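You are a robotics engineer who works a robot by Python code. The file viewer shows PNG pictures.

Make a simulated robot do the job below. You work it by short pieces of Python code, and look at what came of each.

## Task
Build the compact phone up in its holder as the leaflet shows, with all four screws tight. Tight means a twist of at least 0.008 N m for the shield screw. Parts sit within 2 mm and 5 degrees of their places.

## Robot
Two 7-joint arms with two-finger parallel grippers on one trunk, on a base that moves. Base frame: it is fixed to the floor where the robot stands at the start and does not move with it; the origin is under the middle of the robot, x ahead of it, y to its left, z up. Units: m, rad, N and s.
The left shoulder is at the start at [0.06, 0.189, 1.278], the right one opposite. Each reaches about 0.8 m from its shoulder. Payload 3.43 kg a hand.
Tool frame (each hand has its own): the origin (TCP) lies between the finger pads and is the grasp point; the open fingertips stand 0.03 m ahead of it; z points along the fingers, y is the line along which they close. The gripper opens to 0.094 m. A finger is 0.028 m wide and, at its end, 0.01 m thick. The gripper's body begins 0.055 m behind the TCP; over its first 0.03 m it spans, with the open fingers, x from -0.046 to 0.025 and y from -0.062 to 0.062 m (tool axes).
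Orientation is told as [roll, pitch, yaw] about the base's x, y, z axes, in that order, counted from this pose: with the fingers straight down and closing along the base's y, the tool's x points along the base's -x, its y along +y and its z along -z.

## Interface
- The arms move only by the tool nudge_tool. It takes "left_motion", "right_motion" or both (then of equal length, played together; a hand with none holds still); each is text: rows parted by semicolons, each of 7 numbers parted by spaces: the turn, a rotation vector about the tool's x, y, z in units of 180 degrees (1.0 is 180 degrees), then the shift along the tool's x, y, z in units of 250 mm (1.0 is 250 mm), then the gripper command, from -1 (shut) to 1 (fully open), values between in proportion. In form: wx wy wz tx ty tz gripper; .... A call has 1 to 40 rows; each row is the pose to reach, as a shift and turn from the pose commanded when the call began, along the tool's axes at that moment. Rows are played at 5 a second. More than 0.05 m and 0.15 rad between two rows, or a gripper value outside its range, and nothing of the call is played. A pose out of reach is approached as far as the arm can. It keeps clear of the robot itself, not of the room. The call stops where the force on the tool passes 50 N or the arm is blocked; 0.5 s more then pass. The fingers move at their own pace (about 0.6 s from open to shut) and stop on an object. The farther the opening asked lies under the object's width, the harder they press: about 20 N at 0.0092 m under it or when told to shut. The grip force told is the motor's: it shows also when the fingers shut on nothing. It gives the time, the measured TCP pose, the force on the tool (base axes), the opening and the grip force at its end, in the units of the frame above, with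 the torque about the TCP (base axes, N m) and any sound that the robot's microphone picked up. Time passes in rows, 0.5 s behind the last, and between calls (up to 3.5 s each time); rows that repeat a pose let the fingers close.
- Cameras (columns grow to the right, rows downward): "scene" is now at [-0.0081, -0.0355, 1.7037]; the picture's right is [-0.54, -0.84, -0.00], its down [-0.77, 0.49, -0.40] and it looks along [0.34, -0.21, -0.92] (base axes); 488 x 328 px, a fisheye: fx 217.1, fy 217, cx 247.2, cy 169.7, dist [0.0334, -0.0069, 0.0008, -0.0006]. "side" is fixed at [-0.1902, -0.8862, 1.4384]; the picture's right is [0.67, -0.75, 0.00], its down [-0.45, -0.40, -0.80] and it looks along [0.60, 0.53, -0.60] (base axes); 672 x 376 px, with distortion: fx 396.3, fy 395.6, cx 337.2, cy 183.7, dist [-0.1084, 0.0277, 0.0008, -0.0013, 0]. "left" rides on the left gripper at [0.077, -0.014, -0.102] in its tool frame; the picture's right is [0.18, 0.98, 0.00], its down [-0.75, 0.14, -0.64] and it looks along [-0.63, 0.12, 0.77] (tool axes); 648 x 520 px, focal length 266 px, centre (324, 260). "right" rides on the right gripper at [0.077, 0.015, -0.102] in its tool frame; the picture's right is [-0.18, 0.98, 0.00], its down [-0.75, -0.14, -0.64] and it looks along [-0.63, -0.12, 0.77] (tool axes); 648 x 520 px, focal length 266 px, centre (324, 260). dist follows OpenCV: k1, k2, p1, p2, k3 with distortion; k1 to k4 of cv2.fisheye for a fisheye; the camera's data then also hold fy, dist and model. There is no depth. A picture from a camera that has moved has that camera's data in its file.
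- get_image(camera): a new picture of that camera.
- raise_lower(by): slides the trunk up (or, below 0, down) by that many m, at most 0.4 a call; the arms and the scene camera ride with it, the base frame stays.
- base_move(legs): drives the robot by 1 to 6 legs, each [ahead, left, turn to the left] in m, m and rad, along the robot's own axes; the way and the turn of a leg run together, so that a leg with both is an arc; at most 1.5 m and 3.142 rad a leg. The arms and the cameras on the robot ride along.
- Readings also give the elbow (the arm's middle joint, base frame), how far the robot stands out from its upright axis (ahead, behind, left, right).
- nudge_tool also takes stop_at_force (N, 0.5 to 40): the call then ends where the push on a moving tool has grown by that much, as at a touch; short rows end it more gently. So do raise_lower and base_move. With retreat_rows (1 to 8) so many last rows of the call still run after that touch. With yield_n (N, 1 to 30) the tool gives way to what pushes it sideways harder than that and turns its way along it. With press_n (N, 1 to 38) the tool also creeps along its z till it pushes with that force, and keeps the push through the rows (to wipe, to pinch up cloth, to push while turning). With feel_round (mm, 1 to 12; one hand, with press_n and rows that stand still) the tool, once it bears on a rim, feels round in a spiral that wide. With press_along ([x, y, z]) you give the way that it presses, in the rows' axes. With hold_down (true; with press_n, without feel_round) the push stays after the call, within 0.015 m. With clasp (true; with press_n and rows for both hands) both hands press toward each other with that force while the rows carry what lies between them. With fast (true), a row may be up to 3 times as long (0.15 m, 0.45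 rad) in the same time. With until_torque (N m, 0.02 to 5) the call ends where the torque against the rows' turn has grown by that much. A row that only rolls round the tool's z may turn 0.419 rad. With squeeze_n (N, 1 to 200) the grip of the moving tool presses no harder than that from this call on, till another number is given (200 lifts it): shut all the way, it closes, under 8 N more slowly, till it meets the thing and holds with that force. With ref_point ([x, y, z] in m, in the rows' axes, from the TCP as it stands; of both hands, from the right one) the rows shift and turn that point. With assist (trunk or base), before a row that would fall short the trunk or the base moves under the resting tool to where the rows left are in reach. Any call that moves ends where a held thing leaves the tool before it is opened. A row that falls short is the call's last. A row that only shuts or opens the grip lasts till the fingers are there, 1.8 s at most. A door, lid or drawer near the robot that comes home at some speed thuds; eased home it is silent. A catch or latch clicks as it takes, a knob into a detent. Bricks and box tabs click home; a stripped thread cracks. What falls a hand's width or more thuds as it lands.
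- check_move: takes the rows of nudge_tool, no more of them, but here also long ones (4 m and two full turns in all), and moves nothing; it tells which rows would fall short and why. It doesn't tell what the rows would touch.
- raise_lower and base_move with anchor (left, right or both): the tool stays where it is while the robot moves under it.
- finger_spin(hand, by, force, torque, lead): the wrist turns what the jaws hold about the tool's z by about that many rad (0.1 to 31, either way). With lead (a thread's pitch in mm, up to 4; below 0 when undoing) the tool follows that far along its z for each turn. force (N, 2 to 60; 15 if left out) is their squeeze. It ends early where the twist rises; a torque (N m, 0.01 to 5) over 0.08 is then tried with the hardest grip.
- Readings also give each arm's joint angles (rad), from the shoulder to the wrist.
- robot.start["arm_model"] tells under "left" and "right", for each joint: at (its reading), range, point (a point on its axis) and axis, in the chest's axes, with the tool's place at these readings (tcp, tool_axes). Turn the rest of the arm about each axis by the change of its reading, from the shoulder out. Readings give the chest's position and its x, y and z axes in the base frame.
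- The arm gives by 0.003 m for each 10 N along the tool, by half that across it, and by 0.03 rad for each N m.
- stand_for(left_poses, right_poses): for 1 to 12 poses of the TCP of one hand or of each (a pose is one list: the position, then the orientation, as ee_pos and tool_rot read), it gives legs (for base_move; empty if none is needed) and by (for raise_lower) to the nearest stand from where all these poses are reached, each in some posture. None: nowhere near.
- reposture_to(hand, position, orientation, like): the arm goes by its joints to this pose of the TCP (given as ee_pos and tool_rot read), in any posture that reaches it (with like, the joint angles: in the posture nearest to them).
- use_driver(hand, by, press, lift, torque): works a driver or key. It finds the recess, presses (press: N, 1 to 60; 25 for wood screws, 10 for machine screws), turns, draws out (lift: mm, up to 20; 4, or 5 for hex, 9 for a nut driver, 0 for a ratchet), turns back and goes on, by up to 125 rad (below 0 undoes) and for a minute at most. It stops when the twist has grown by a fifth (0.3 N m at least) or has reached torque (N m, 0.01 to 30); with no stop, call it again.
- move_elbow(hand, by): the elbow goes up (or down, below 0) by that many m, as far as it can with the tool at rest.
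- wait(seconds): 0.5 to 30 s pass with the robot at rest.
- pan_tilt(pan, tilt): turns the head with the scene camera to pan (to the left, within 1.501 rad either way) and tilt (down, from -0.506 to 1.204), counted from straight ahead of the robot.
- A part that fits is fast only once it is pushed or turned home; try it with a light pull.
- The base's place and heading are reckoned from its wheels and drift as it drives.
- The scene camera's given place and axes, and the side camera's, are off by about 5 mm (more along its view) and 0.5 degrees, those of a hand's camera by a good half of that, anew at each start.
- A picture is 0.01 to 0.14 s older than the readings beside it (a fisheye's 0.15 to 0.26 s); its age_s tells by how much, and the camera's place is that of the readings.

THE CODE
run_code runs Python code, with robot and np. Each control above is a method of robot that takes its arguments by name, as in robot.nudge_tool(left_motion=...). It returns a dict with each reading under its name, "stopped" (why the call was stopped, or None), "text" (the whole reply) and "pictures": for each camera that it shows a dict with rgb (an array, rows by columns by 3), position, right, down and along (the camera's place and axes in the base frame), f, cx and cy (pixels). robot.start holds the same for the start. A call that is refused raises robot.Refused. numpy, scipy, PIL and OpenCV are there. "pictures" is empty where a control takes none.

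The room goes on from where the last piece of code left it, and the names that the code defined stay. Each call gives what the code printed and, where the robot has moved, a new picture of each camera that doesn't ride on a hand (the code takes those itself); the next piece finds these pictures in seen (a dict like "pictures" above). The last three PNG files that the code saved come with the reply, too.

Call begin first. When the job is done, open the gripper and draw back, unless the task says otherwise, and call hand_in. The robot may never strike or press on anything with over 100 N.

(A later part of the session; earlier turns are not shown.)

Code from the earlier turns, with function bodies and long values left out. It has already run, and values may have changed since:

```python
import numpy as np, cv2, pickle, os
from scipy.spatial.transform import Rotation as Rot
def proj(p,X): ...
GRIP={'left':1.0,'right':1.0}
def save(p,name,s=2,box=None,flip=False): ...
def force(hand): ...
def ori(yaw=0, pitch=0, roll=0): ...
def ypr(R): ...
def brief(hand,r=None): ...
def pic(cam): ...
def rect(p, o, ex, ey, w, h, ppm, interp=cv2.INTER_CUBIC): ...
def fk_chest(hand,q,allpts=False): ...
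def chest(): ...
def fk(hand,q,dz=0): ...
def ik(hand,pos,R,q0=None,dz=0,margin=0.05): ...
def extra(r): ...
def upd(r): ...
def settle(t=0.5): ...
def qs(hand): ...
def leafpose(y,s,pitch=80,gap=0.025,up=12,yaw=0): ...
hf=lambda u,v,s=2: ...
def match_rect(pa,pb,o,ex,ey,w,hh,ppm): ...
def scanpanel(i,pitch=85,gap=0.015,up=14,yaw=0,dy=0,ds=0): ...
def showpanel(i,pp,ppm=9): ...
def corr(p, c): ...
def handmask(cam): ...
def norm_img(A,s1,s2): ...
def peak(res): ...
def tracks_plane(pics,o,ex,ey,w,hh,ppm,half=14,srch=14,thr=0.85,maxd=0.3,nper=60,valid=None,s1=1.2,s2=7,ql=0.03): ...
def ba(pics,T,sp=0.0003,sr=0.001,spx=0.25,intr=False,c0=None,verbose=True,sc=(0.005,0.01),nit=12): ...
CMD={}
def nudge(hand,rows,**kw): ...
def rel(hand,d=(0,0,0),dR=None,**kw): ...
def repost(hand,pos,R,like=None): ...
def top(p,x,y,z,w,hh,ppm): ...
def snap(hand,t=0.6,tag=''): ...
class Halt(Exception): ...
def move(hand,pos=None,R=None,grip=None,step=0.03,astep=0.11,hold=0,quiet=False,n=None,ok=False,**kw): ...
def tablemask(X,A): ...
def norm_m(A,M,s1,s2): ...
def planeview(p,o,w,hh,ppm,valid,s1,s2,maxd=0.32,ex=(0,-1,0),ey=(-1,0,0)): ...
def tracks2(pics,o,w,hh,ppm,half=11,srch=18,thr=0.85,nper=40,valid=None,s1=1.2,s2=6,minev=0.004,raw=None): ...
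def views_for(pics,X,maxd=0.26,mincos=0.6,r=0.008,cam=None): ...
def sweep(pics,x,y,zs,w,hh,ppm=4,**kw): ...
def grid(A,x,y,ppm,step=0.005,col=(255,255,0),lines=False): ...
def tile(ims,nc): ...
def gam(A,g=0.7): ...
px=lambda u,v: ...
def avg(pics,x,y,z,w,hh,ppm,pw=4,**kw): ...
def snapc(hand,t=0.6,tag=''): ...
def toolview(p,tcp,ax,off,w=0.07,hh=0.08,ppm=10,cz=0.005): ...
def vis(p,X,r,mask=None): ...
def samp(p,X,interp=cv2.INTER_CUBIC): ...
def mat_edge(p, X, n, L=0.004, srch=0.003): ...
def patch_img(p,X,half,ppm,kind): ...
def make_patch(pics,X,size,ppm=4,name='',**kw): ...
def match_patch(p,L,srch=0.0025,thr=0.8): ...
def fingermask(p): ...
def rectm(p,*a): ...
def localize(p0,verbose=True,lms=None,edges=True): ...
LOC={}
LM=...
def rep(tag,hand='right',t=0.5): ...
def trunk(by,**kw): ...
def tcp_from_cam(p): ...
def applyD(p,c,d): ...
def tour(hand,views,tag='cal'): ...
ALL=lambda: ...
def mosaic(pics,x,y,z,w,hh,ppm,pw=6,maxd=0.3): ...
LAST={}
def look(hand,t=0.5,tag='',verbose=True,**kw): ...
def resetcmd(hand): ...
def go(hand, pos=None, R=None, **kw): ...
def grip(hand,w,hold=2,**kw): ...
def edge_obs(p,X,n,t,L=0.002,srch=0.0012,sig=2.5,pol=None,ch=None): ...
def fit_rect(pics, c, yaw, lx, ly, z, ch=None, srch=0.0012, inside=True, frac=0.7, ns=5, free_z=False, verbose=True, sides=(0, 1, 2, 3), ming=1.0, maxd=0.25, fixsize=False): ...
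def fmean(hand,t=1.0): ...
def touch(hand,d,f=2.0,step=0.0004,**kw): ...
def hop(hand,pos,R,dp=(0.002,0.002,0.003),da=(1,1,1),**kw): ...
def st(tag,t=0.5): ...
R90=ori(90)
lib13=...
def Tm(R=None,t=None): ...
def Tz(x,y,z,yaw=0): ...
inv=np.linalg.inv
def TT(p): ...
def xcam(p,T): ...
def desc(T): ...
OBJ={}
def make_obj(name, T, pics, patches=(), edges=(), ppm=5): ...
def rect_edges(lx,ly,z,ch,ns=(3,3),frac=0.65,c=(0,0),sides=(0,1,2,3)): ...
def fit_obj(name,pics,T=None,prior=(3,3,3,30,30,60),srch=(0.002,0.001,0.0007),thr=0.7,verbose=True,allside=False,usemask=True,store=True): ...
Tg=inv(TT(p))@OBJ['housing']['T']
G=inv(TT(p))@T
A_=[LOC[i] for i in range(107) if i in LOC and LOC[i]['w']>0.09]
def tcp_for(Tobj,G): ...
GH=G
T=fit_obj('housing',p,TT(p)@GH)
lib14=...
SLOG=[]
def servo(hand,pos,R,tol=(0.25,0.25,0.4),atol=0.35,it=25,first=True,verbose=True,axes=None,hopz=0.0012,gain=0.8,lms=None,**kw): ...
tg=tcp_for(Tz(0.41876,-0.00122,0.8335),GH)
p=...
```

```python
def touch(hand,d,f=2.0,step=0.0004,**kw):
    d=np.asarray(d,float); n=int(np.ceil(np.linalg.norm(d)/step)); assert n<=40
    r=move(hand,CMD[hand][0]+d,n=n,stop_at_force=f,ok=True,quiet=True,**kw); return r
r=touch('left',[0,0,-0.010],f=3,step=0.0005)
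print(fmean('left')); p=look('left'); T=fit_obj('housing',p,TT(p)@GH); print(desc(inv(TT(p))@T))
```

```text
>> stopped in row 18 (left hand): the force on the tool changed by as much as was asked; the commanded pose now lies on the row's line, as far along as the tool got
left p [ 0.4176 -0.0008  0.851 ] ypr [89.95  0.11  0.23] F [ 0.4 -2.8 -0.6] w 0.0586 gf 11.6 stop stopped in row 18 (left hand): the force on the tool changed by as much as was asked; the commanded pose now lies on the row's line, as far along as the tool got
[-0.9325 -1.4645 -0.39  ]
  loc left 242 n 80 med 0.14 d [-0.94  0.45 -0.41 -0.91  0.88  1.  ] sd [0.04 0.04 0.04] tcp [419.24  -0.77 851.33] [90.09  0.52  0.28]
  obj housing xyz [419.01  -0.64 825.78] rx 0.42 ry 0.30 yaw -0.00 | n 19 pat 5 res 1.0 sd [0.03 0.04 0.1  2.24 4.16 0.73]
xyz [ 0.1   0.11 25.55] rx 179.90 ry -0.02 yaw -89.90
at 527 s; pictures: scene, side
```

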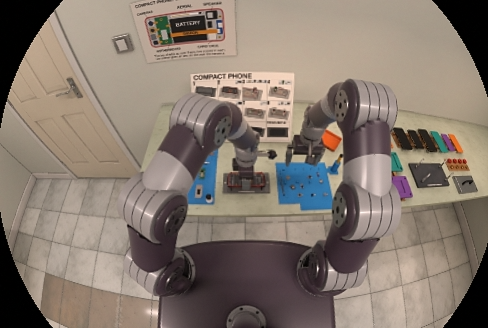

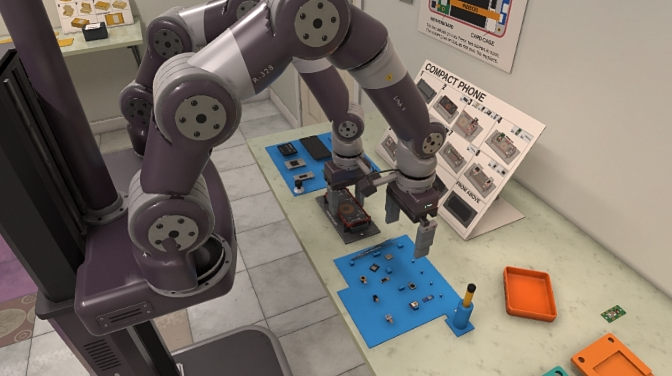

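```python
grip('left',0.075,hold=3); p=look('left'); fit_obj('housing',p)
rel('left',[0,0,0.05],step=0.01); go('left',[0.45,0.27,0.92],ori(),grip=1)
go('right',[0.44,-0.06,0.90],ori(),grip=1)
HV2=tour('right',[(0.455,-0.045,0.872,0,0,0),(0.455,0.02,0.872,0,0,0),(0.42,0.045,0.872,0,0,0),(0.42,-0.05,0.872,0,0,0),(0.42,-0.02,0.872,-60,0,0),(0.42,-0.07,0.872,-90,0,0),(0.42,0.0,0.875,60,0,0),(0.42,0.075,0.875,90,0,0),(0.42,-0.01,0.875,90,0,0)],'housing')
T=fit_obj('housing',HV2); TH=T
save(tile([grid(gam(mosaic([xcam(p,inv(TH)) for p in HV2],0,0,z,0.14,0.066,11,4),0.6),0,0,11) for z in (0.0,0.001)],1),'a',1)
```

```text
left p [ 0.4198 -0.0005  0.8513] ypr [90.01  0.46  0.29] F [0.6 0.1 0.3] w 0.0751 gf 0.2 stop None
  loc left 243 n 62 med 0.18 d [-0.99  0.37 -0.36 -1.03  0.58  0.83] sd [0.05 0.04 0.05] tcp [419.12  -0.35 851.54] [90.08  0.55  0.32]
  obj housing xyz [418.93  -0.8  825.56] rx 0.22 ry 0.18 yaw -0.01 | n 25 pat 5 res 0.8 sd [0.03 0.04 0.09 2.14 4.15 0.65]
left p [0.4187 0.0011 0.9008] ypr [90.01  0.52  0.34] F [-0.7 -0.6 -0.4] w 0.0751 gf 0.1 stop None
left p [0.448  0.2714 0.9214] ypr [-0.34  0.06 -0.29] F [-0.6 -0.2  1.5] w 0.0936 gf 0.0 stop None
right p [ 0.4412 -0.0617  0.9035] ypr [0.11 0.17 0.23] F [ 0.2 -0.   0.2] w 0.0937 gf 0.0 stop None
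  loc right 244 n 111 med 0.09 d [-0.39  0.48  0.29  1.19  0.01 -0.82] sd [0.04 0.03 0.04] tcp [452.9  -48.51 874.1 ] [0.05 0.28 0.22]
  loc right 245 n 114 med 0.08 d [-1.16  0.08 -0.26  0.49  0.63 -0.7 ] sd [0.03 0.03 0.03] tcp [453.05  16.12 872.58] [ 0.06  0.16 -0.01]
  loc right 246 n 125 med 0.10 d [ 0.14 -0.22  0.9  -0.51  0.66 -0.27] sd [0.03 0.03 0.03] tcp [417.43  42.3  873.11] [0.08 0.15 0.01]
  loc right 247 n 104 med 0.09 d [ 0.27 -1.12 -0.67 -0.59  0.39 -0.24] sd [0.04 0.04 0.04] tcp [415.36 -51.76 874.54] [0.09 0.17 0.05]
  loc right 248 n 121 med 0.12 d [-0.43  1.11  0.51  0.    1.84  0.25] sd [0.04 0.04 0.04] tcp [417.8  -22.06 873.51] [-60.01   0.25   0.2 ]
  loc right 249 n 136 med 0.14 d [-0.38  0.78  0.01  0.82 -0.99 -1.16] sd [0.04 0.04 0.04] tcp [418.37 -71.77 871.78] [-89.89  -0.04   0.1 ]
  loc right 250 n 174 med 0.12 d [-0.85  0.23  0.4   0.45 -0.95 -1.58] sd [0.03 0.03 0.03] tcp [417.03  -2.5  875.21] [60.06 -0.08 -0.09]
  loc right 251 n 125 med 0.13 d [ 0.96 -0.19 -0.32 -1.36 -1.19 -0.69] sd [0.04 0.04 0.04] tcp [417.37  74.02 875.2 ] [89.77  0.04 -0.07]
  loc right 252 n 112 med 0.11 d [ 0.58  0.06  0.75 -0.63 -1.75  0.02] sd [0.04 0.05 0.05] tcp [415.86 -13.99 875.83] [89.77  0.05 -0.09]
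  obj housing xyz [419.09  -1.   825.78] rx -0.03 ry 0.11 yaw 0.02 | n 185 pat 37 res 0.7 sd [0.01 0.01 0.02 0.59 1.22 0.29]
at 557 s; pictures: scene, side, a.png
```

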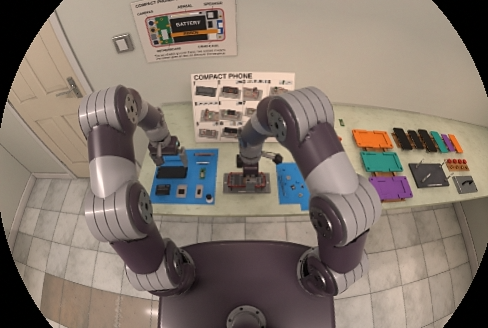

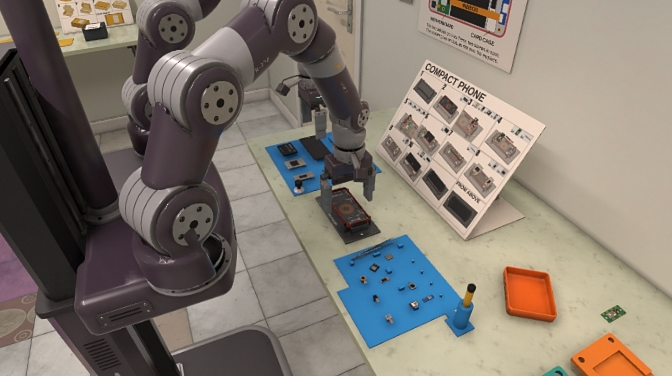

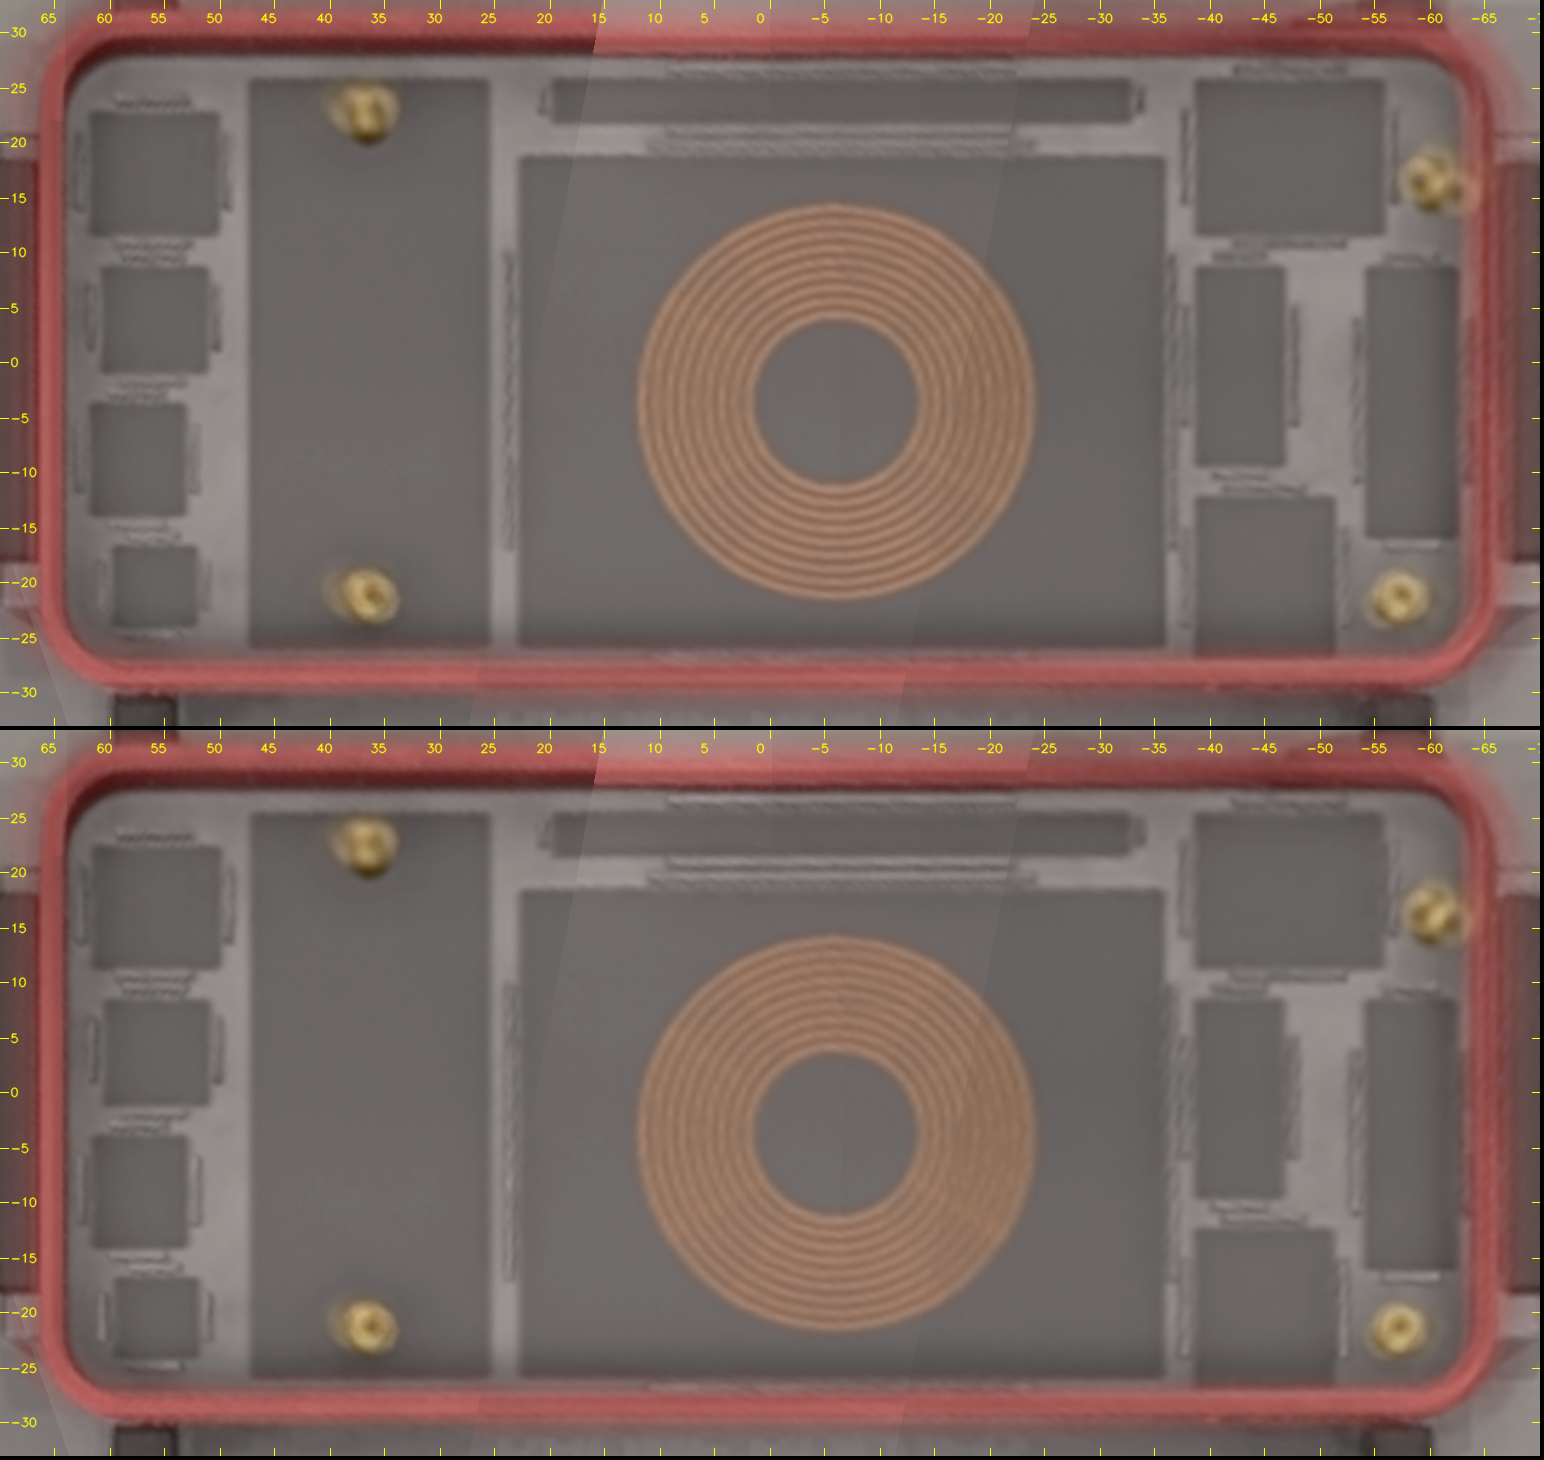

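```python
VH=[xcam(p,inv(TH)) for p in HV2]
PK0={'cam1':(17.1,55.9,11.4,11.6),'cam2':(3.8,55.9,9.8,9.8),'ear':(-8.9,57.4,10.4,8.8),'fcam':(-20.4,55.9,7.4,7.8),'board':(0,36.3,51.8,22),'batt':(-3.6,-6.6,44.7,58.8),'aerial':(23.8,-6.6,4.1,52.6),'speaker':(18.7,-47.3,14.3,17.3),'motor':(-0.4,-42.8,18.2,8.2),'cage':(-19.6,-45,15,12.8),'port':(-3.7,-58.6,24.7,8.8)}
PK={}
for n,(u,v,a,b) in PK0.items():
    print(n,end=''); x=fit_rect(VH,(u/1e3,v/1e3),0,a/1e3,b/1e3,0.0,ch=(1,1,1),inside=False,srch=0.0005,frac=0.86,ns=2,ming=0.5); PK[n]=x[[0,1,3,4]]*1e3
go('right',[0.44,-0.12,0.89],ori(45))
MV=tour('right',[(0.455,-0.175,0.855,0,0,0),(0.42,-0.20,0.855,0,0,0),(0.385,-0.215,0.855,0,0,0),(0.385,-0.29,0.855,0,0,0),(0.445,-0.28,0.855,0,0,0),(0.49,-0.26,0.855,0,0,0),(0.44,-0.25,0.855,60,0,0),(0.42,-0.17,0.857,90,0,0),(0.38,-0.23,0.855,90,0,0),(0.42,-0.21,0.857,-80,0,0),(0.40,-0.28,0.855,-80,0,0)],'matR')
go('right',[0.42,-0.2,0.90],ori(0))
```

```text
cam1  rect c [17.19 55.98] yaw -0.20 size [11.45 11.96] z 0.00 n [16 16 16 16] mad 0.06
cam2  rect c [ 3.93 55.95] yaw -0.27 size [9.85 9.93] z 0.00 n [16 16 16 16] mad 0.06
ear  rect c [-8.78 57.47] yaw 0.02 size [10.43  8.94] z 0.00 n [16 16 16 16] mad 0.05
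fcam  rect c [-20.28  55.94] yaw -0.38 size [7.44 7.88] z 0.00 n [16 16 16 16] mad 0.06
board  rect c [-0.03 36.44] yaw 0.05 size [52.01 22.14] z 0.00 n [14 11 16 15] mad 0.05
batt  rect c [-3.58 -6.52] yaw -0.01 size [45.   59.06] z 0.00 n [14 13 16 15] mad 0.04
aerial  rect c [23.82 -6.54] yaw -0.01 size [ 4.31 52.7 ] z 0.00 n [13 13 13 12] mad 0.08
speaker  rect c [ 18.67 -47.28] yaw 0.12 size [14.53 17.43] z 0.00 n [12 14 13 13] mad 0.05
motor  rect c [ -0.31 -42.78] yaw 0.02 size [18.37  8.35] z 0.00 n [14 16 15 15] mad 0.05
cage  rect c [-19.5  -45.03] yaw -0.11 size [14.92 12.9 ] z 0.00 n [16 13 16 16] mad 0.04
port  rect c [ -3.56 -58.42] yaw -0.03 size [24.9   8.67] z 0.00 n [15 16 15 16] mad 0.04
right p [ 0.442  -0.1185  0.8911] ypr [44.98 -0.17 -0.17] F [-0.1 -0.1  0.6] w 0.0937 gf 0.0 stop None
  loc right 253 n 85 med 0.13 d [ 0.43  0.35  0.04  0.17  0.23 -1.05] sd [0.04 0.05 0.03] tcp [ 450.9  -176.61  854.28] [-0.19  0.05  0.05]
  loc right 254 n 75 med 0.13 d [-0.22  0.38  0.98  0.04 -0.41  0.37] sd [0.04 0.05 0.03] tcp [ 416.41 -199.86  855.05] [-0.19  0.04  0.06]
  loc right 255 n 96 med 0.11 d [ 0.04  0.67  0.74 -0.25 -0.98 -1.29] sd [0.04 0.05 0.03] tcp [ 383.03 -214.51  855.64] [-0.21  0.02  0.06]
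  loc right 256 n 106 med 0.11 d [-1.28 -0.91  0.07 -0.96 -0.7   0.32] sd [0.03 0.05 0.03] tcp [ 383.01 -288.35  855.37] [-0.19  0.02  0.1 ]
  loc right 257 n 152 med 0.13 d [-0.28  0.84  0.47  0.47 -0.53 -0.49] sd [0.03 0.04 0.02] tcp [ 443.54 -283.03  854.66] [-0.2   0.05  0.05]
  loc right 258 n 165 med 0.13 d [ 0.19 -0.61  0.84 -0.47  0.06 -1.87] sd [0.03 0.04 0.02] tcp [ 487.81 -262.37  856.17] [-0.18  0.06  0.05]
  loc right 259 n 57 med 0.15 d [ 0.79 -0.61 -0.88  0.26 -0.73  0.49] sd [0.06 0.06 0.06] tcp [ 437.42 -251.83  855.24] [59.91  0.16  0.03]
  loc right 260 n 59 med 0.16 d [-0.29  0.57  0.07  0.27 -1.12  0.87] sd [0.06 0.09 0.06] tcp [ 417.67 -170.74  856.58] [90.02  0.13 -0.39]
  loc right 261 n 47 med 0.10 d [-0.98  0.14  0.03  1.09 -0.88  0.  ] sd [0.07 0.09 0.09] tcp [ 375.84 -230.79  854.39] [90.    0.13 -0.45]
  loc right 262 n 46 med 0.09 d [-0.38  0.68 -0.45  0.54 -0.91 -0.29] sd [0.07 0.08 0.06] tcp [ 417.49 -211.87  857.83] [-80.17  -0.07   0.14]
  loc right 263 n 85 med 0.12 d [ 0.2   0.89 -0.44 -0.13 -0.23  0.77] sd [0.06 0.08 0.05] tcp [ 398.9  -282.41  855.29] [-80.08  -0.06   0.16]
right p [ 0.4192 -0.2001  0.9003] ypr [-0.11 -0.11 -0.23] F [ 0.2 -0.  -0.5] w 0.0937 gf 0.1 stop None
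at 588 s; pictures: scene, side
```

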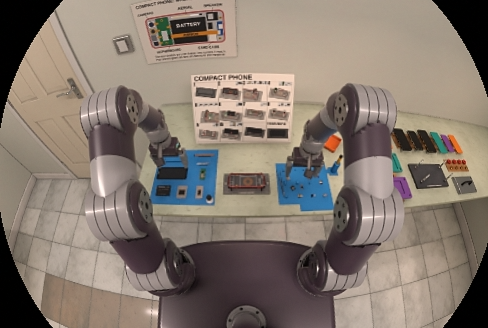

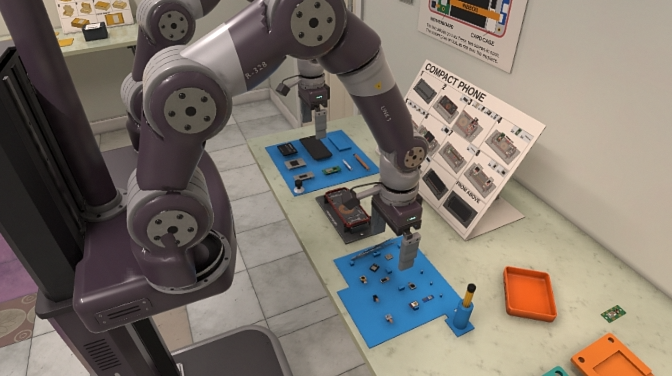

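```python
def closeup(p,X,size=0.026,ppm=11):
    X=np.asarray(X,float); d=X-p['position']; d/=np.linalg.norm(d)
    ex=np.cross(d,[0,0,1.]); 
    if np.linalg.norm(ex)<0.05: ex=np.array([0,-1.,0])
    ex/=np.linalg.norm(ex); ey=np.cross(d,ex)
    return rect(p,X,ex,ey,size,size,ppm)
def oblique(X,pics,n=5,size=0.026,ppm=11,maxd=0.22):
    X=np.asarray(X,float); V=views_for(pics,X,maxd=maxd,mincos=0.3,r=0.006); out=[]
    az=lambda p:np.arctan2(*(p['position']-X)[1::-1]); el=lambda p:(p['position']-X)[2]/np.linalg.norm(p['position']-X)
    for a in np.radians([180,135,90,-90,-135][:n] if n<=5 else np.arange(n)*360/n):
        c=[p for p in V if abs((az(p)-a+np.pi)%(2*np.pi)-np.pi)<0.6]
        if c:
            p=min(c,key=lambda p:np.linalg.norm(p['position']-X)/np.sqrt(1-el(p)**2+1e-3)*(1 if p['cam']=='right' else 1.3)); I_=gam(closeup(p,X,size,ppm),0.75).copy()
            cv2.putText(I_,'az%d el%d'%(np.degrees(az(p)),np.degrees(np.arcsin(el(p)))),(2,12),0,0.4,(255,255,0)); out.append(I_)
        else: out.append(np.zeros((10,10,3),np.uint8))
    return out
A_=ALL()
sm={'cage':(0.440,-0.1664,0.804),'speaker':(0.397,-0.1803,0.8045),'motor':(0.4003,-0.2176,0.804),'port':(0.4535,-0.2925,0.804),'cam1':(0.4412,-0.2535,0.8045),'tray':(0.418,-0.297,0.811),'cam2':(0.3588,-0.204,0.812),'fcam':(0.3588,-0.255,0.812),'ear':(0.3592,-0.305,0.812)}
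ks=list(sm)
save(tile(sum([oblique(sm[k],A_) for k in ks[:5]],[]),5),'a',1)
save(tile(sum([oblique(sm[k],A_) for k in ks[5:]],[]),5),'b',1)
```

```text
at 588 s; pictures: a.png, b.png
```

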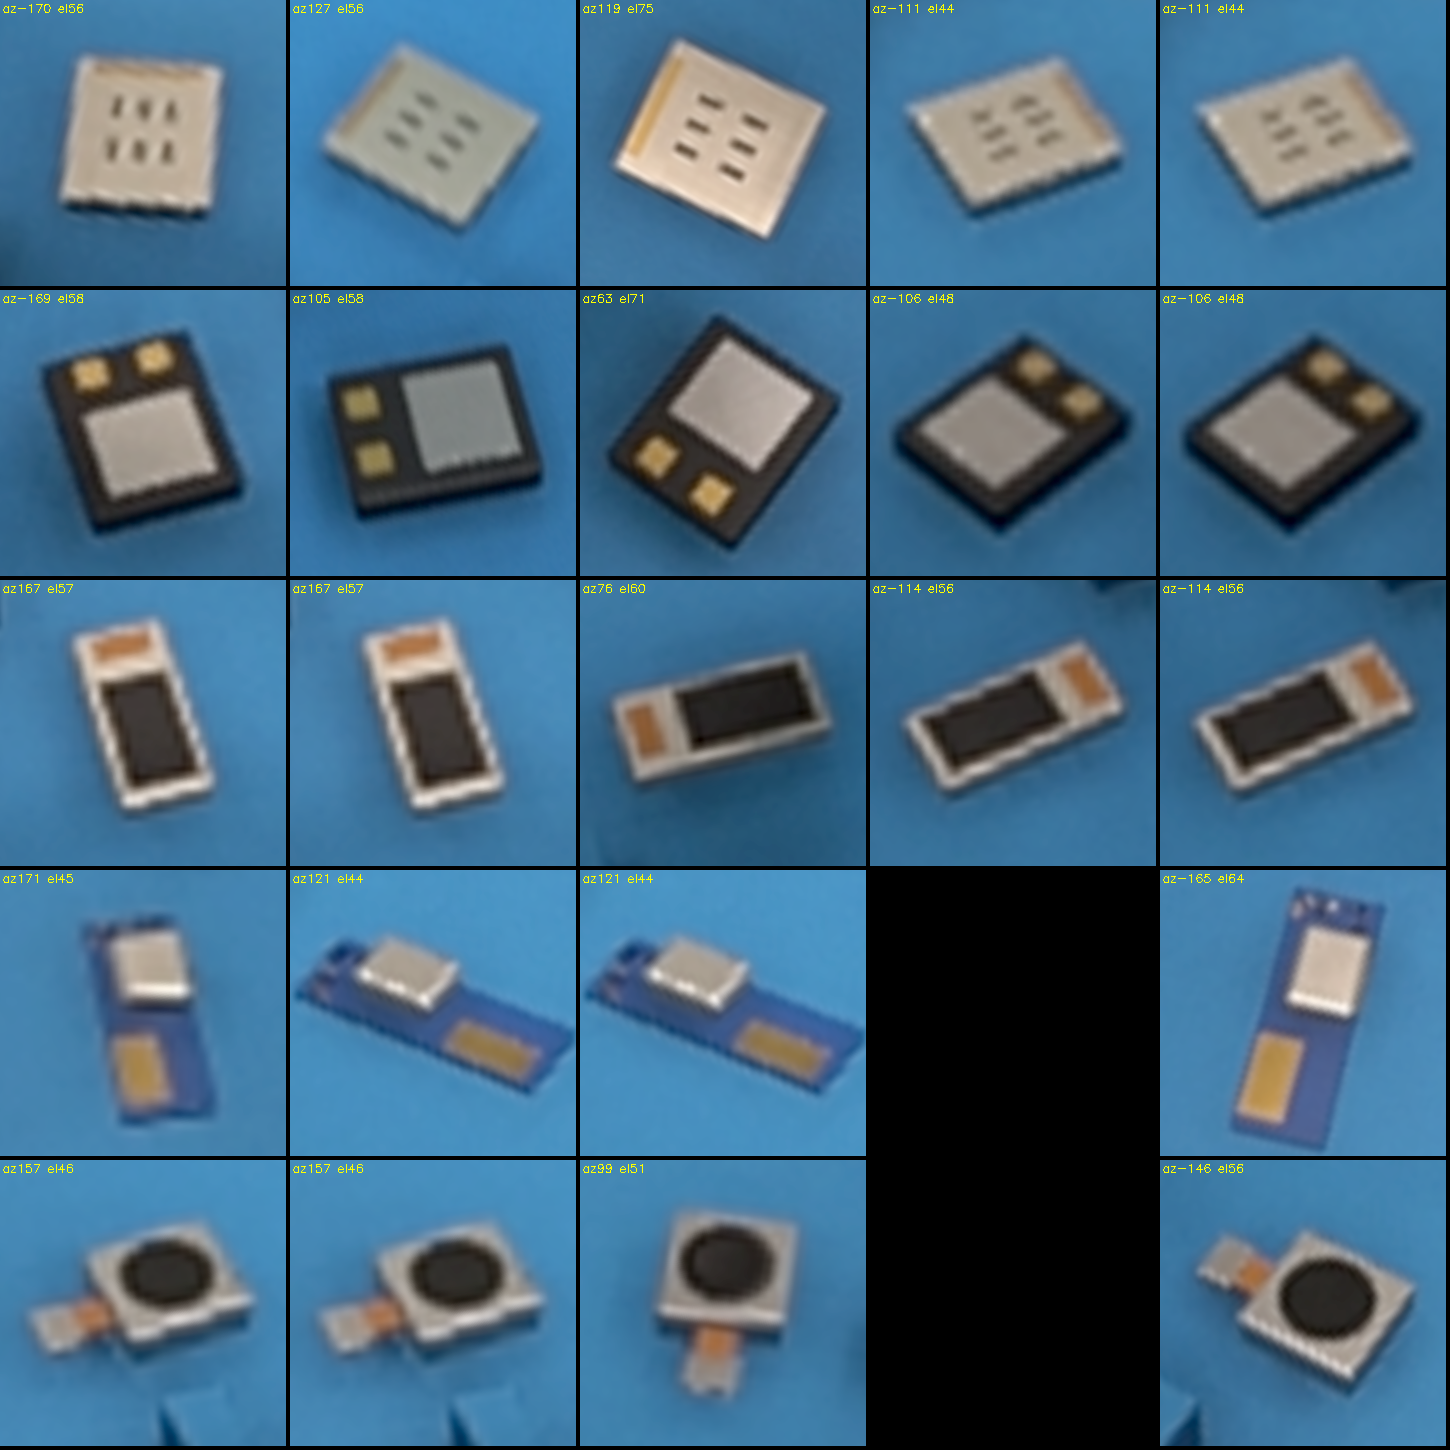

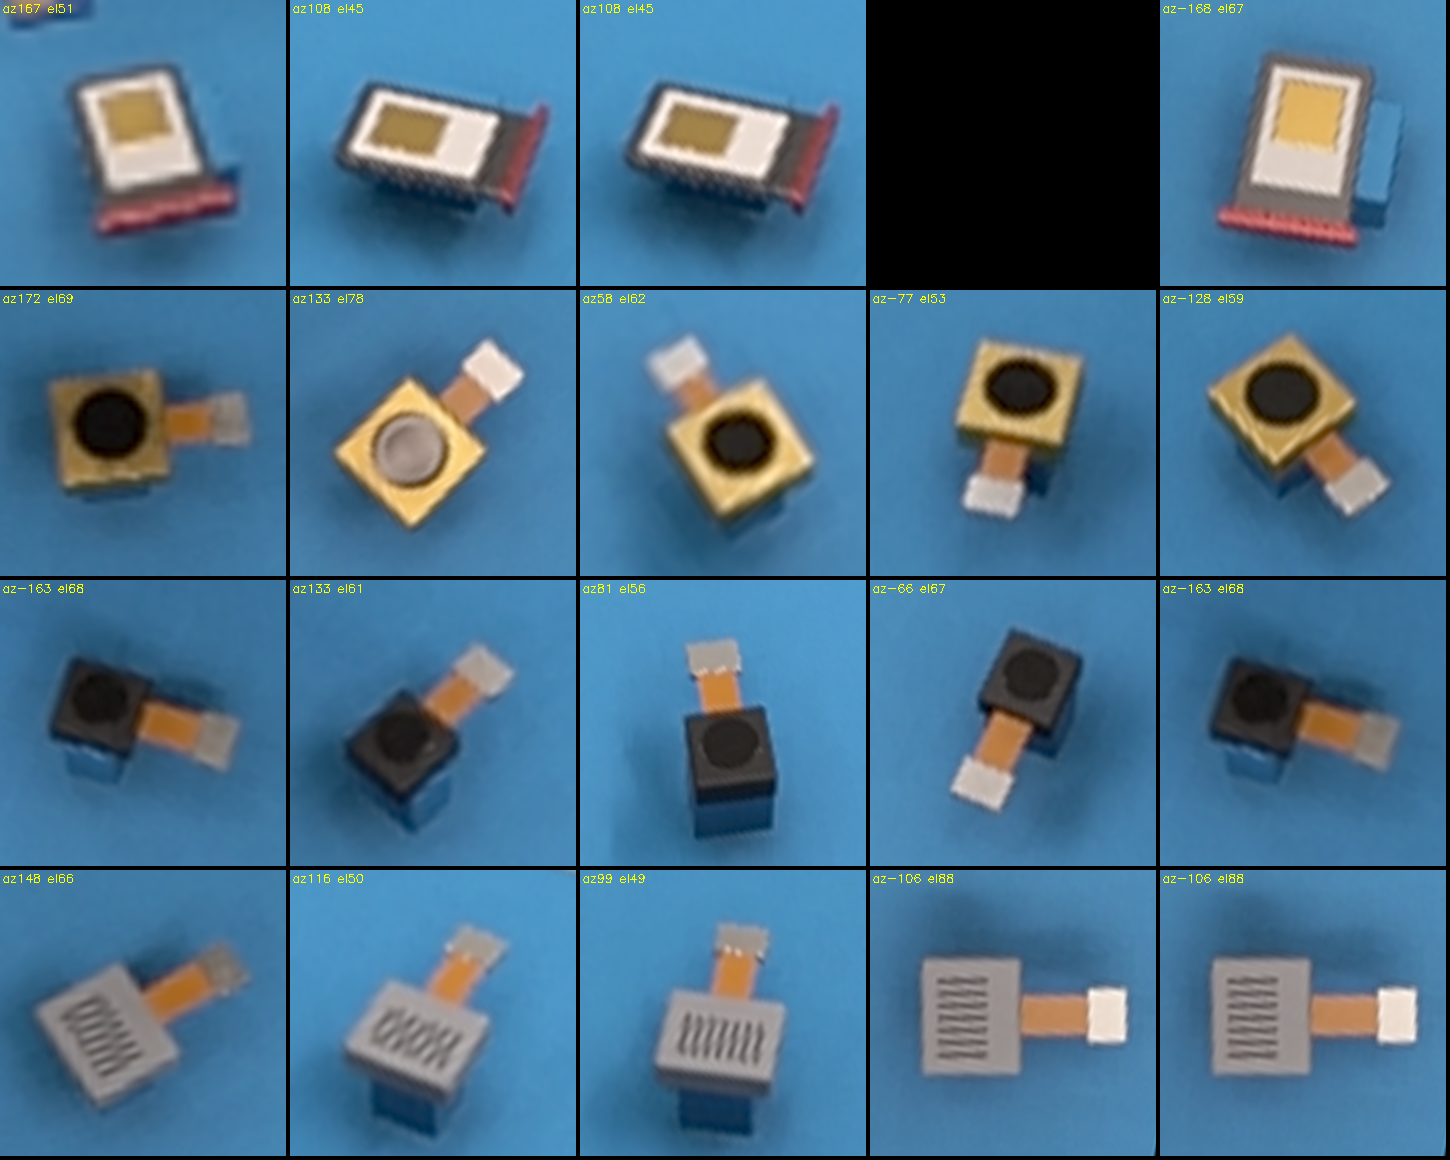

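```python
A_=[p for p in ALL() if p['cam']=='right']
BL=(-1,0,0); 
init={'cage':((0.4401,-0.1664),4,15,13,0.8058,BL),'speaker':((0.397,-0.1803),27.5,17.4,14.4,0.8066,(0,0.5,1)),'motor':((0.4003,-0.2176),3,18.4,8.3,0.806,BL),'cam1':((0.4412,-0.2559),2,11.5,11.8,0.8066,BL),
'port':((0.4533,-0.2926),1,25,8.8,0.803,(-0.5,1,0.3)),'sock':((0.4575,-0.2943),1,8,6,0.8055,BL),'pad':((0.4465,-0.2910),1,8,4.5,0.8045,BL),'tray':((0.418,-0.297),2,16,10,0.8118,(0,0.5,1)),'sim':((0.4188,-0.297),2,12,8.3,0.812,(-1,-1,-1)),
'cam2':((0.3588,-0.2011),0,10,10,0.8143,BL),'fcam':((0.3588,-0.2511),0,7.5,8,0.8129,(0,0.5,1)),'ear':((0.3592,-0.3014),0,10.5,9,0.8131,BL)}
FR={}
for n,(c,yaw,a,b,z,ch) in init.items():
    print(n.ljust(8),end=''); FR[n]=fit_rect(A_,c,yaw,a/1e3,b/1e3,z,ch=ch,free_z=True,srch=0.0009,ns=2,frac=0.6,inside=True,maxd=0.22)
    print('         sweep',sweep(A_,c[0],c[1],np.arange(z-0.003,z+0.003,0.0003),min(a,b)*0.7e-3,min(a,b)*0.7e-3,ppm=6,maxd=0.22))
```

```text
cage      rect c [ 440.32 -166.36] yaw 4.23 size [15.1  13.01] z 805.87 n [34  2 16 17] mad 0.04
         sweep (np.float64(0.80577), np.float32(0.93), 17)
speaker   rect c [ 396.95 -180.13] yaw 27.52 size [17.34 14.2 ] z 806.20 n [27 10 19 18] mad 0.06
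         sweep (np.float64(0.80683), np.float32(0.94), 17)
motor     rect c [ 400.45 -217.58] yaw 3.61 size [18.16  8.12] z 806.20 n [34 14 12 23] mad 0.08
         sweep (np.float64(0.80599), np.float32(0.28), 17)
cam1      rect c [ 440.9  -255.89] yaw 1.64 size [11.48 11.35] z 807.17 n [27  0 14 19] mad 0.08
         sweep (np.float64(0.80716), np.float32(0.87), 13)
port      rect c [ 453.72 -293.  ] yaw 1.23 size [25.03  8.69] z 803.55 n [18  0  4  9] mad 0.08
         sweep (np.float64(0.806), np.float32(0.85), 9)
sock      rect c [ 456.83 -293.91] yaw 0.58 size [7.95 5.38] z 806.80 n [18  0  4 12] mad 0.06
         sweep (np.float64(0.80607), np.float32(0.44), 8)
pad       rect c [ 446.82 -291.4 ] yaw 0.90 size [8.02 4.06] z 803.92 n [18  0  4 15] mad 0.04
         sweep (np.float64(0.80392), np.float32(0.81), 10)
tray      rect c [ 417.59 -296.99] yaw 0.77 size [17.4  10.98] z 811.72 n [19  4  4 18] mad 0.11
         sweep (np.float64(0.81208), np.float32(0.69), 10)
sim       rect c [ 418.79 -296.96] yaw 0.91 size [11.62  7.91] z 812.20 n [20  4  4 18] mad 0.04
         sweep (np.float64(0.81231), np.float32(0.61), 10)
cam2      rect c [ 358.75 -201.05] yaw -0.18 size [9.62 9.52] z 814.60 n [16 19 22 19] mad 0.06
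         sweep (np.float64(0.8149), np.float32(0.82), 17)
fcam      rect c [ 358.82 -251.11] yaw -0.19 size [7.46 7.9 ] z 813.87 n [18 16 13 18] mad 0.06
         sweep (np.float64(0.81499), np.float32(0.16), 14)
ear       rect c [ 358.76 -301.15] yaw -0.11 size [10.25  8.61] z 813.83 n [16  4  3 17] mad 0.03
         sweep (np.float64(0.81393), np.float32(0.6), 9)
at 588 s; pictures: none, as the robot has not moved
```

```python
lib15=r'''
def tightmask(p,w=None):
    m=np.ones((1040,1296),np.uint8)
    poly=[(0,0),(1296,0),(1240,10),(1110,240),(1070,380),(1010,400),(330,480),(220,460),(225,300),(45,0)] if p['cam']=='right' else [(0,0),(1296,0),(1296,150),(1210,380),(1160,470),(1050,495),(265,400),(215,355),(170,230),(35,0)]
    cv2.fillPoly(m,[np.array(poly,np.int32)],0); m=cv2.resize(m[::-1,::-1].copy(),(648,520),interpolation=cv2.INTER_NEAREST)
    t,R=p['tcpv']; w=(p['w'] if w is None else w)/2
    for sg in(-1,1):
        for prof in([(w+.0008,.030),(w+.010,.030),(w+.0105,.004),(w,.004),(w,.018)],[(w-.002,.004),(w+.015,.004),(w-.002,-.055),(w+.02,-.055)]):
            pts=[[x,sg*y,z] for x in(-.014,.014) for (y,z) in prof]
            cv2.fillConvexPoly(m,cv2.convexHull(np.round(proj(p,t+np.array(pts)@R.T)).astype(np.int32)),0)
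    return m
def tight(p):
    q=dict(p); q['mask']=tightmask(p); return q
def box_lines(lx,ly,h,c=(0,0),z0=0):
    P=np.array([[c[0]+sx*lx/2,c[1]+sy*ly/2,z] for z in(z0,h) for sx,sy in((1,1),(1,-1),(-1,-1),(-1,1))])/1e3
    return [(P[4+i],P[4+(i+1)%4]) for i in range(4)]
def view(p,X,size=0.04,ppm=14,lines=(),g=0.75):
    X=np.asarray(X,float); d=X-p['position']; d/=np.linalg.norm(d)
    ex=np.cross(d,[0,0,1.])
    if np.linalg.norm(ex)<0.05: ex=-p['right']
    ex/=np.linalg.norm(ex); ey=np.cross(d,ex); A=gam(rect(p,X,ex,ey,size,size,ppm),g).copy(); H=A.shape[0]
    def f(Y):
        r=Y-p['position']; Z=p['position']+r*((X-p['position'])@d)/(r@d)-X
        return (int(round(((H-1)/2+Z@ex*ppm*1e3)*16)),int(round(((H-1)/2+Z@ey*ppm*1e3)*16)))
    for T,L,col in lines:
        for a,b in L: cv2.line(A,f(T[:3,:3]@a+T[:3,3]),f(T[:3,:3]@b+T[:3,3]),col,1,cv2.LINE_AA,4)
    return A
'''
open('lib15.py','w').write(lib15); exec(lib15)
def TR(n,z0,dyaw=0): x=FR[n]; return Tz(x[0],x[1],z0,np.degrees(x[2])+dyaw)
DIM={'cage':(15.0,13.0,3.85),'speaker':(14.3,17.3,4.5),'motor':(18.2,8.2,4.1),'port':(25,8.7,1.5),'cam1':(11.5,11.5,4.9),'cam2':(9.7,9.7,4.6),'fcam':(7.5,7.9,3.9),'ear':(10.3,8.7,3.9),'tray':(17.4,10.5,1.8)}
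T0s={'cage':TR('cage',0.802),'speaker':TR('speaker',0.802,90),'motor':TR('motor',0.802,180),'port':TR('port',0.802),'cam1':TR('cam1',0.802,180),'cam2':TR('cam2',0.810),'fcam':TR('fcam',0.810),'ear':TR('ear',0.810),'tray':TR('tray',0.810)}
ims=[]
for n,T in T0s.items():
    V=[xcam(p,inv(T)) for p in A_]; ims.append(grid(avg(V,0,0,DIM[n][2]/1e3,0.03,0.03,15,maxd=0.2,mincos=0.7),0,0,15))
save(tile(ims,3),'a',1)
```

```text
at 588 s; pictures: a.png
```

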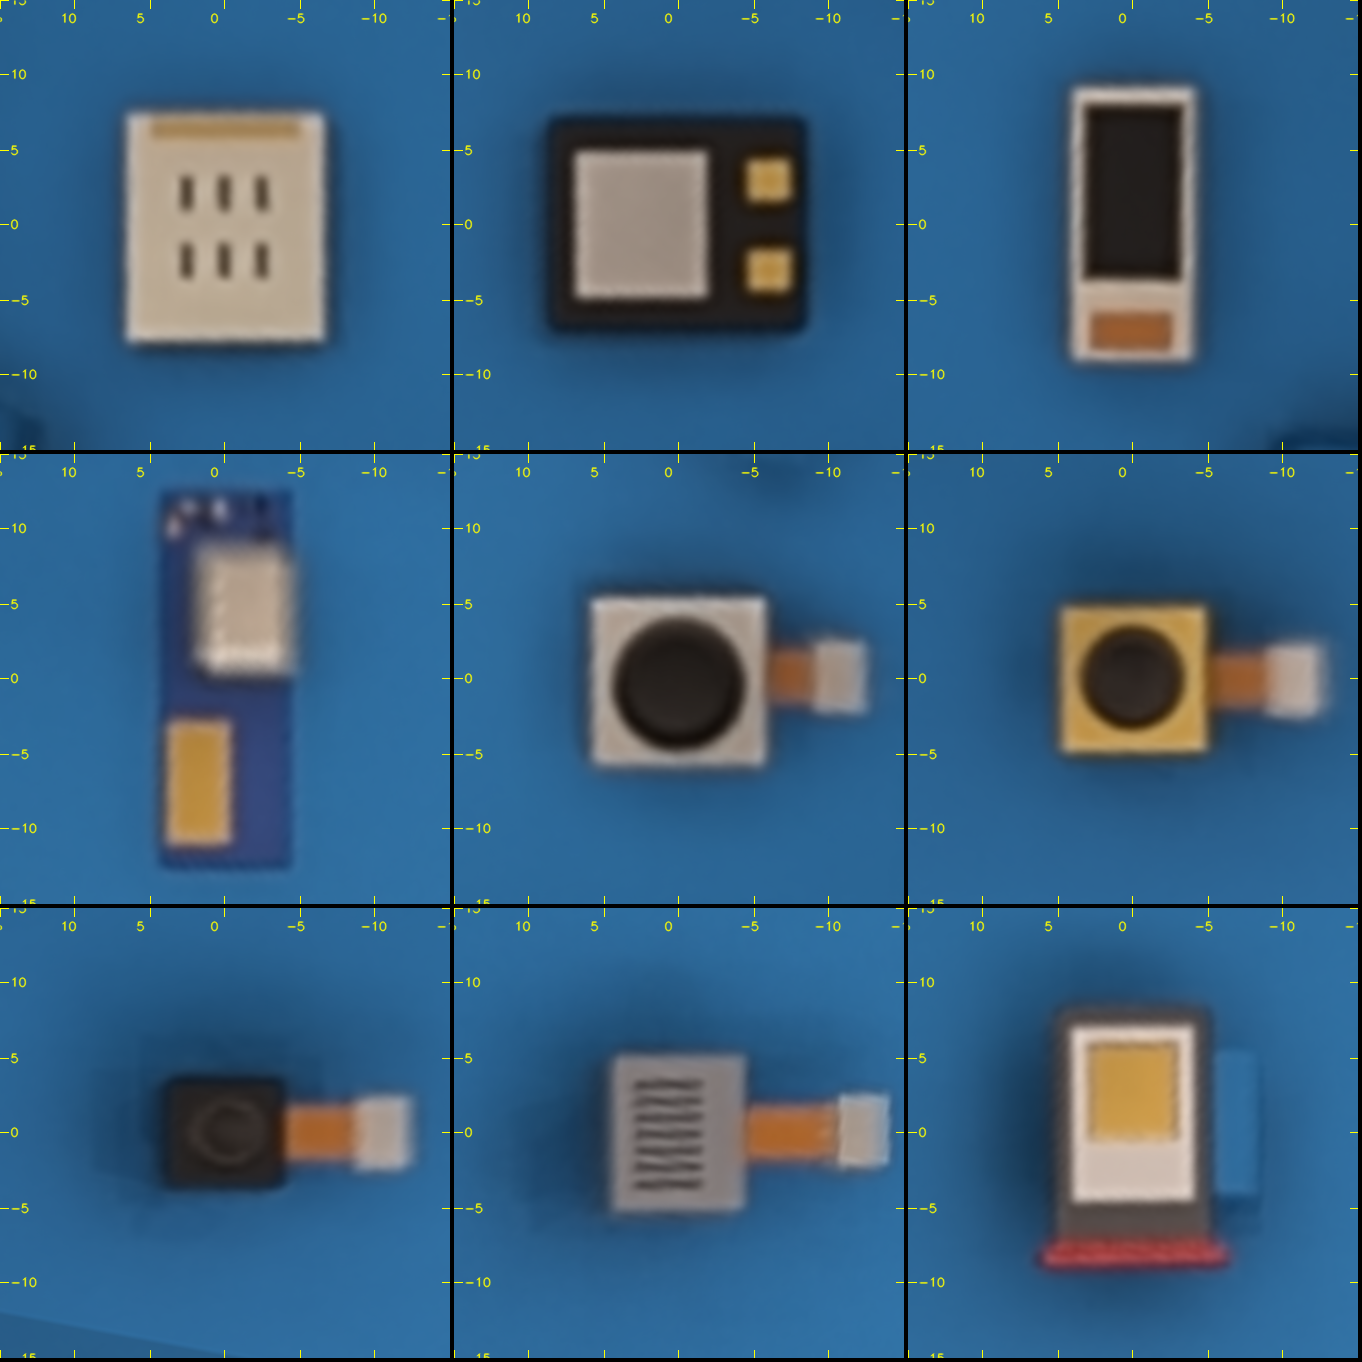

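```python
lib13=lib13.replace("if (not allside and d@n>0.05*d[2])","if (not allside and ch is None and d@n>0.05*d[2])"); open('lib13.py','w').write(lib13); exec(lib13)
A2=[p for p in A_ if p['id']>=253]+[LOC[i] for i in (0,1,2,24,25,26,27,22)]
DK=(1,1,1); BR=(-1,-1,-1)   # DK: dark inside, BR: bright inside
make_obj('cage',T0s['cage'],A2,[(u,v,3.8,3.4) for u in(2.1,-2.4) for v in(-2.5,0,2.5)]+[(5.5,4.6,3.8,2.8),(5.5,-4.6,3.8,2.8)],rect_edges(15.1,13.0,3.85,None,ns=(3,3),frac=0.6),ppm=6)
make_obj('speaker',T0s['speaker'],A2,[(3,-6.05,4.8,4.4),(-3,-6.05,4.8,4.4)],rect_edges(9.7,8.8,4.8,BR,c=(0,2.5),ns=(2,2),frac=0.55)+rect_edges(14.2,17.3,4.3,None,ns=(2,2),frac=0.6),ppm=6)
make_obj('motor',T0s['motor'],A2,[(-7.1,0,4.05,3.8)],rect_edges(11.7,6.6,4.05,DK,c=(2.15,0),ns=(3,2),frac=0.55)+rect_edges(2.5,5.4,4.05,DK,c=(-7.1,0.05),ns=(1,1),sides=(2,3)),ppm=6)
make_obj('port',T0s['port'],A2,[(10.8,1.5,1.8,4)],rect_edges(8.05,4.1,1.9,(-1,0,1),c=(-6.9,1.7),ns=(2,2),frac=0.5)+rect_edges(7.95,5.4,4.7,None,c=(3.1,-0.95),ns=(2,2),frac=0.5)+rect_edges(25,8.7,1.5,None,ns=(3,1),frac=0.7),ppm=6)
for n,h_,tl in (('cam1',5.0,-10.7),('cam2',4.7,-10.7),('fcam',3.9,-10.7),('ear',3.9,-12.2)):
    V=[xcam(p,inv(T0s[n])) for p in A2]
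    print(n,'plug',sweep(V,0,(tl+1.7)/1e3,np.arange(0.0,0.006,0.0003),0.003,0.003,ppm=8,maxd=0.22)); fit_rect(V,(0,tl/1e3),0,0.0048,0.0035,0.0035,ch=BL,free_z=True,srch=0.001,ns=1,frac=0,sides=(0,1,3))
for n in ('cage','speaker','motor','port'):
    fit_obj(n,A2,store=False,prior=(3,3,3,3,3,60)); fit_obj(n,[LOC[254] if n!='port' else LOC[257]],store=False,prior=(3,3,.05,3,3,60))
```

```text
cam1 plug (np.float64(0.00306), np.float32(0.78), 15)
  rect c [  3.84 -10.89] yaw 2.91 size [4.49 3.53] z 3.50 n [0 1 0 4] mad 0.00
cam2 plug (np.float64(0.00281), np.float32(0.79), 14)
  rect c [ -1.39 -10.42] yaw 78.48 size [0.58 3.39] z 3.01 n [6 8 0 7] mad 0.01
fcam plug (np.float64(0.00273), np.float32(0.65), 13)
  rect c [ -1.22 -10.08] yaw 67.39 size [0.91 3.39] z 3.05 n [ 7  6  0 11] mad 0.01
ear plug (np.float64(0.00199), np.float32(0.56), 8)
numpy/_core/fromnumeric.py:3860: RuntimeWarning: Mean of empty slice.
  return _methods._mean(a, axis=axis, dtype=dtype,
numpy/_core/_methods.py:144: RuntimeWarning: invalid value encountered in scalar divide
  ret = ret.dtype.type(ret / rcount)
  rect c [  0.  -12.2] yaw 0.00 size [4.8 3.5] z 3.50 n [0 0 0 0] mad nan
  obj cage xyz [ 440.29 -166.37  802.01] rx -0.04 ry -0.00 yaw 4.32 | n 327 pat 112 res 0.5 sd [0.01 0.01 0.02 2.58 2.55 1.99]
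  obj cage xyz [ 440.3  -166.32  802.  ] rx -0.00 ry -0.01 yaw 4.66 | n 21 pat 6 res 0.3 sd [0.06 0.04 0.05 2.98 2.95 7.9 ]
  obj speaker xyz [ 396.92 -180.14  802.04] rx -0.07 ry 0.04 yaw 117.51 | n 238 pat 29 res 0.4 sd [0.02 0.02 0.03 2.47 2.68 1.81]
  obj speaker xyz [ 396.92 -180.12  802.  ] rx -0.01 ry 0.01 yaw 117.49 | n 16 pat 2 res 0.2 sd [0.04 0.04 0.05 2.96 2.98 6.54]
  obj motor xyz [ 400.41 -217.57  801.92] rx -0.05 ry 0.05 yaw -176.53 | n 173 pat 0 res 0.6 sd [0.02 0.02 0.04 2.92 2.75 2.52]
  obj motor xyz [ 400.35 -217.52  802.  ] rx -0.01 ry 0.01 yaw -176.82 | n 12 pat 0 res 0.6 sd [0.07 0.05 0.05 2.99 2.98 9.41]
  obj port xyz [ 453.64 -292.96  802.06] rx -0.20 ry -0.46 yaw 0.99 | n 216 pat 10 res 0.8 sd [0.02 0.02 0.04 2.84 2.26 1.78]
  obj port xyz [ 453.64 -292.97  802.01] rx -0.02 ry -0.08 yaw 0.18 | n 18 pat 1 res 0.9 sd [0.07 0.05 0.05 2.99 2.91 6.77]
at 588 s; pictures: none, as the robot has not moved
```

```python
for n,pt in {'tray':(0.4205,-0.297,0.8122,0.008),'ear':(0.3588,-0.3006,0.8139,0.007),'cam2':(0.3588,-0.2011,0.8147,0.0085),'cam1':(0.4409,-0.2559,0.8071,0.0105),'speaker':(0.3969,-0.1801,0.8068,0.012),'port':(0.4468,-0.2914,0.8039,0.009)}.items():
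    LM.append(make_patch(A2,pt[:3],pt[3],name=n))
def dropLM(n): LM[:]=[L for L in LM if L['name']!=n]
def footprint(A,x,y,ppm,pos,R,w,col=(255,255,0)):
    H,W=A.shape[:2]
    for sg in(-1,1):
        P=np.array([pos+R@np.array([a,sg*b,0.03]) for a,b in((-.014,w/2),(.014,w/2),(.014,w/2+.0102),(-.014,w/2+.0102))])
        uv=np.c_[(W-1)/2-(P[:,1]-y)*ppm*1e3,(H-1)/2-(P[:,0]-x)*ppm*1e3]; cv2.polylines(A,[np.round(uv*16).astype(np.int32)],True,col,1,cv2.LINE_AA,4)
def graspG(yaw,tx,ty,prot):
    # part origin (bottom centre) at tool x=tx, y=ty, standing prot mm below the tips; hand yaw relative to the part's
    R=ori(yaw); return Tm(R.T,[tx/1e3,ty/1e3,0.0301+prot/1e3])
def seat(n,dz=0,du=0,dv=0): return OBJ['housing']['T']@Tz((PK[n][0]+du)/1e3,(PK[n][1]+dv)/1e3,dz/1e3)
MR=grid(mosaic(ALL(),0.42,-0.235,0.807,0.24,0.19,6,6),0.42,-0.235,6,0.01)
MH_=grid(gam(mosaic(HV2,0.419,-0.001,0.828,0.17,0.09,8,4),0.6),0.419,-0.001,8)
A=MR.copy(); B=MH_.copy()
plan={'cage':(graspG(0,14.7,0,2.0),0.019,0.016),'motor':(graspG(0,0,0,2.0),0.014,0.012),'speaker':(graspG(0,5,0,2.6),0.023,0.021),'port':(graspG(0,0,0,0),0.014,0.012),'cam1':(graspG(90,5,0,2.8),0.018,0.015)}
for n,(G,w1,w2) in plan.items():
    footprint(A,0.42,-0.235,6,*tcp_for(T0s[n],G),w1)
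    if n in('cage','motor'): footprint(B,0.419,-0.001,8,*tcp_for(seat(n),G),w2,(255,255,0) if n=='cage' else (0,255,255))
save(A,'a',1); save(B,'b',1)
```

```text
Traceback (most recent call last):
  File "code62", line 20, in <module>
    if n in('cage','motor'): footprint(B,0.419,-0.001,8,*tcp_for(seat(n),G),w2,(255,255,0) if n=='cage' else (0,255,255))
                                                                 ~~~~^^^
  File "code62", line 13, in seat
    def seat(n,dz=0,du=0,dv=0): return OBJ['housing']['T']@Tz((PK[n][0]+du)/1e3,(PK[n][1]+dv)/1e3,dz/1e3)
                                       ~~~^^^^^^^^^^^
KeyError: 'housing'
at 588 s; pictures: none, as the robot has not moved
```

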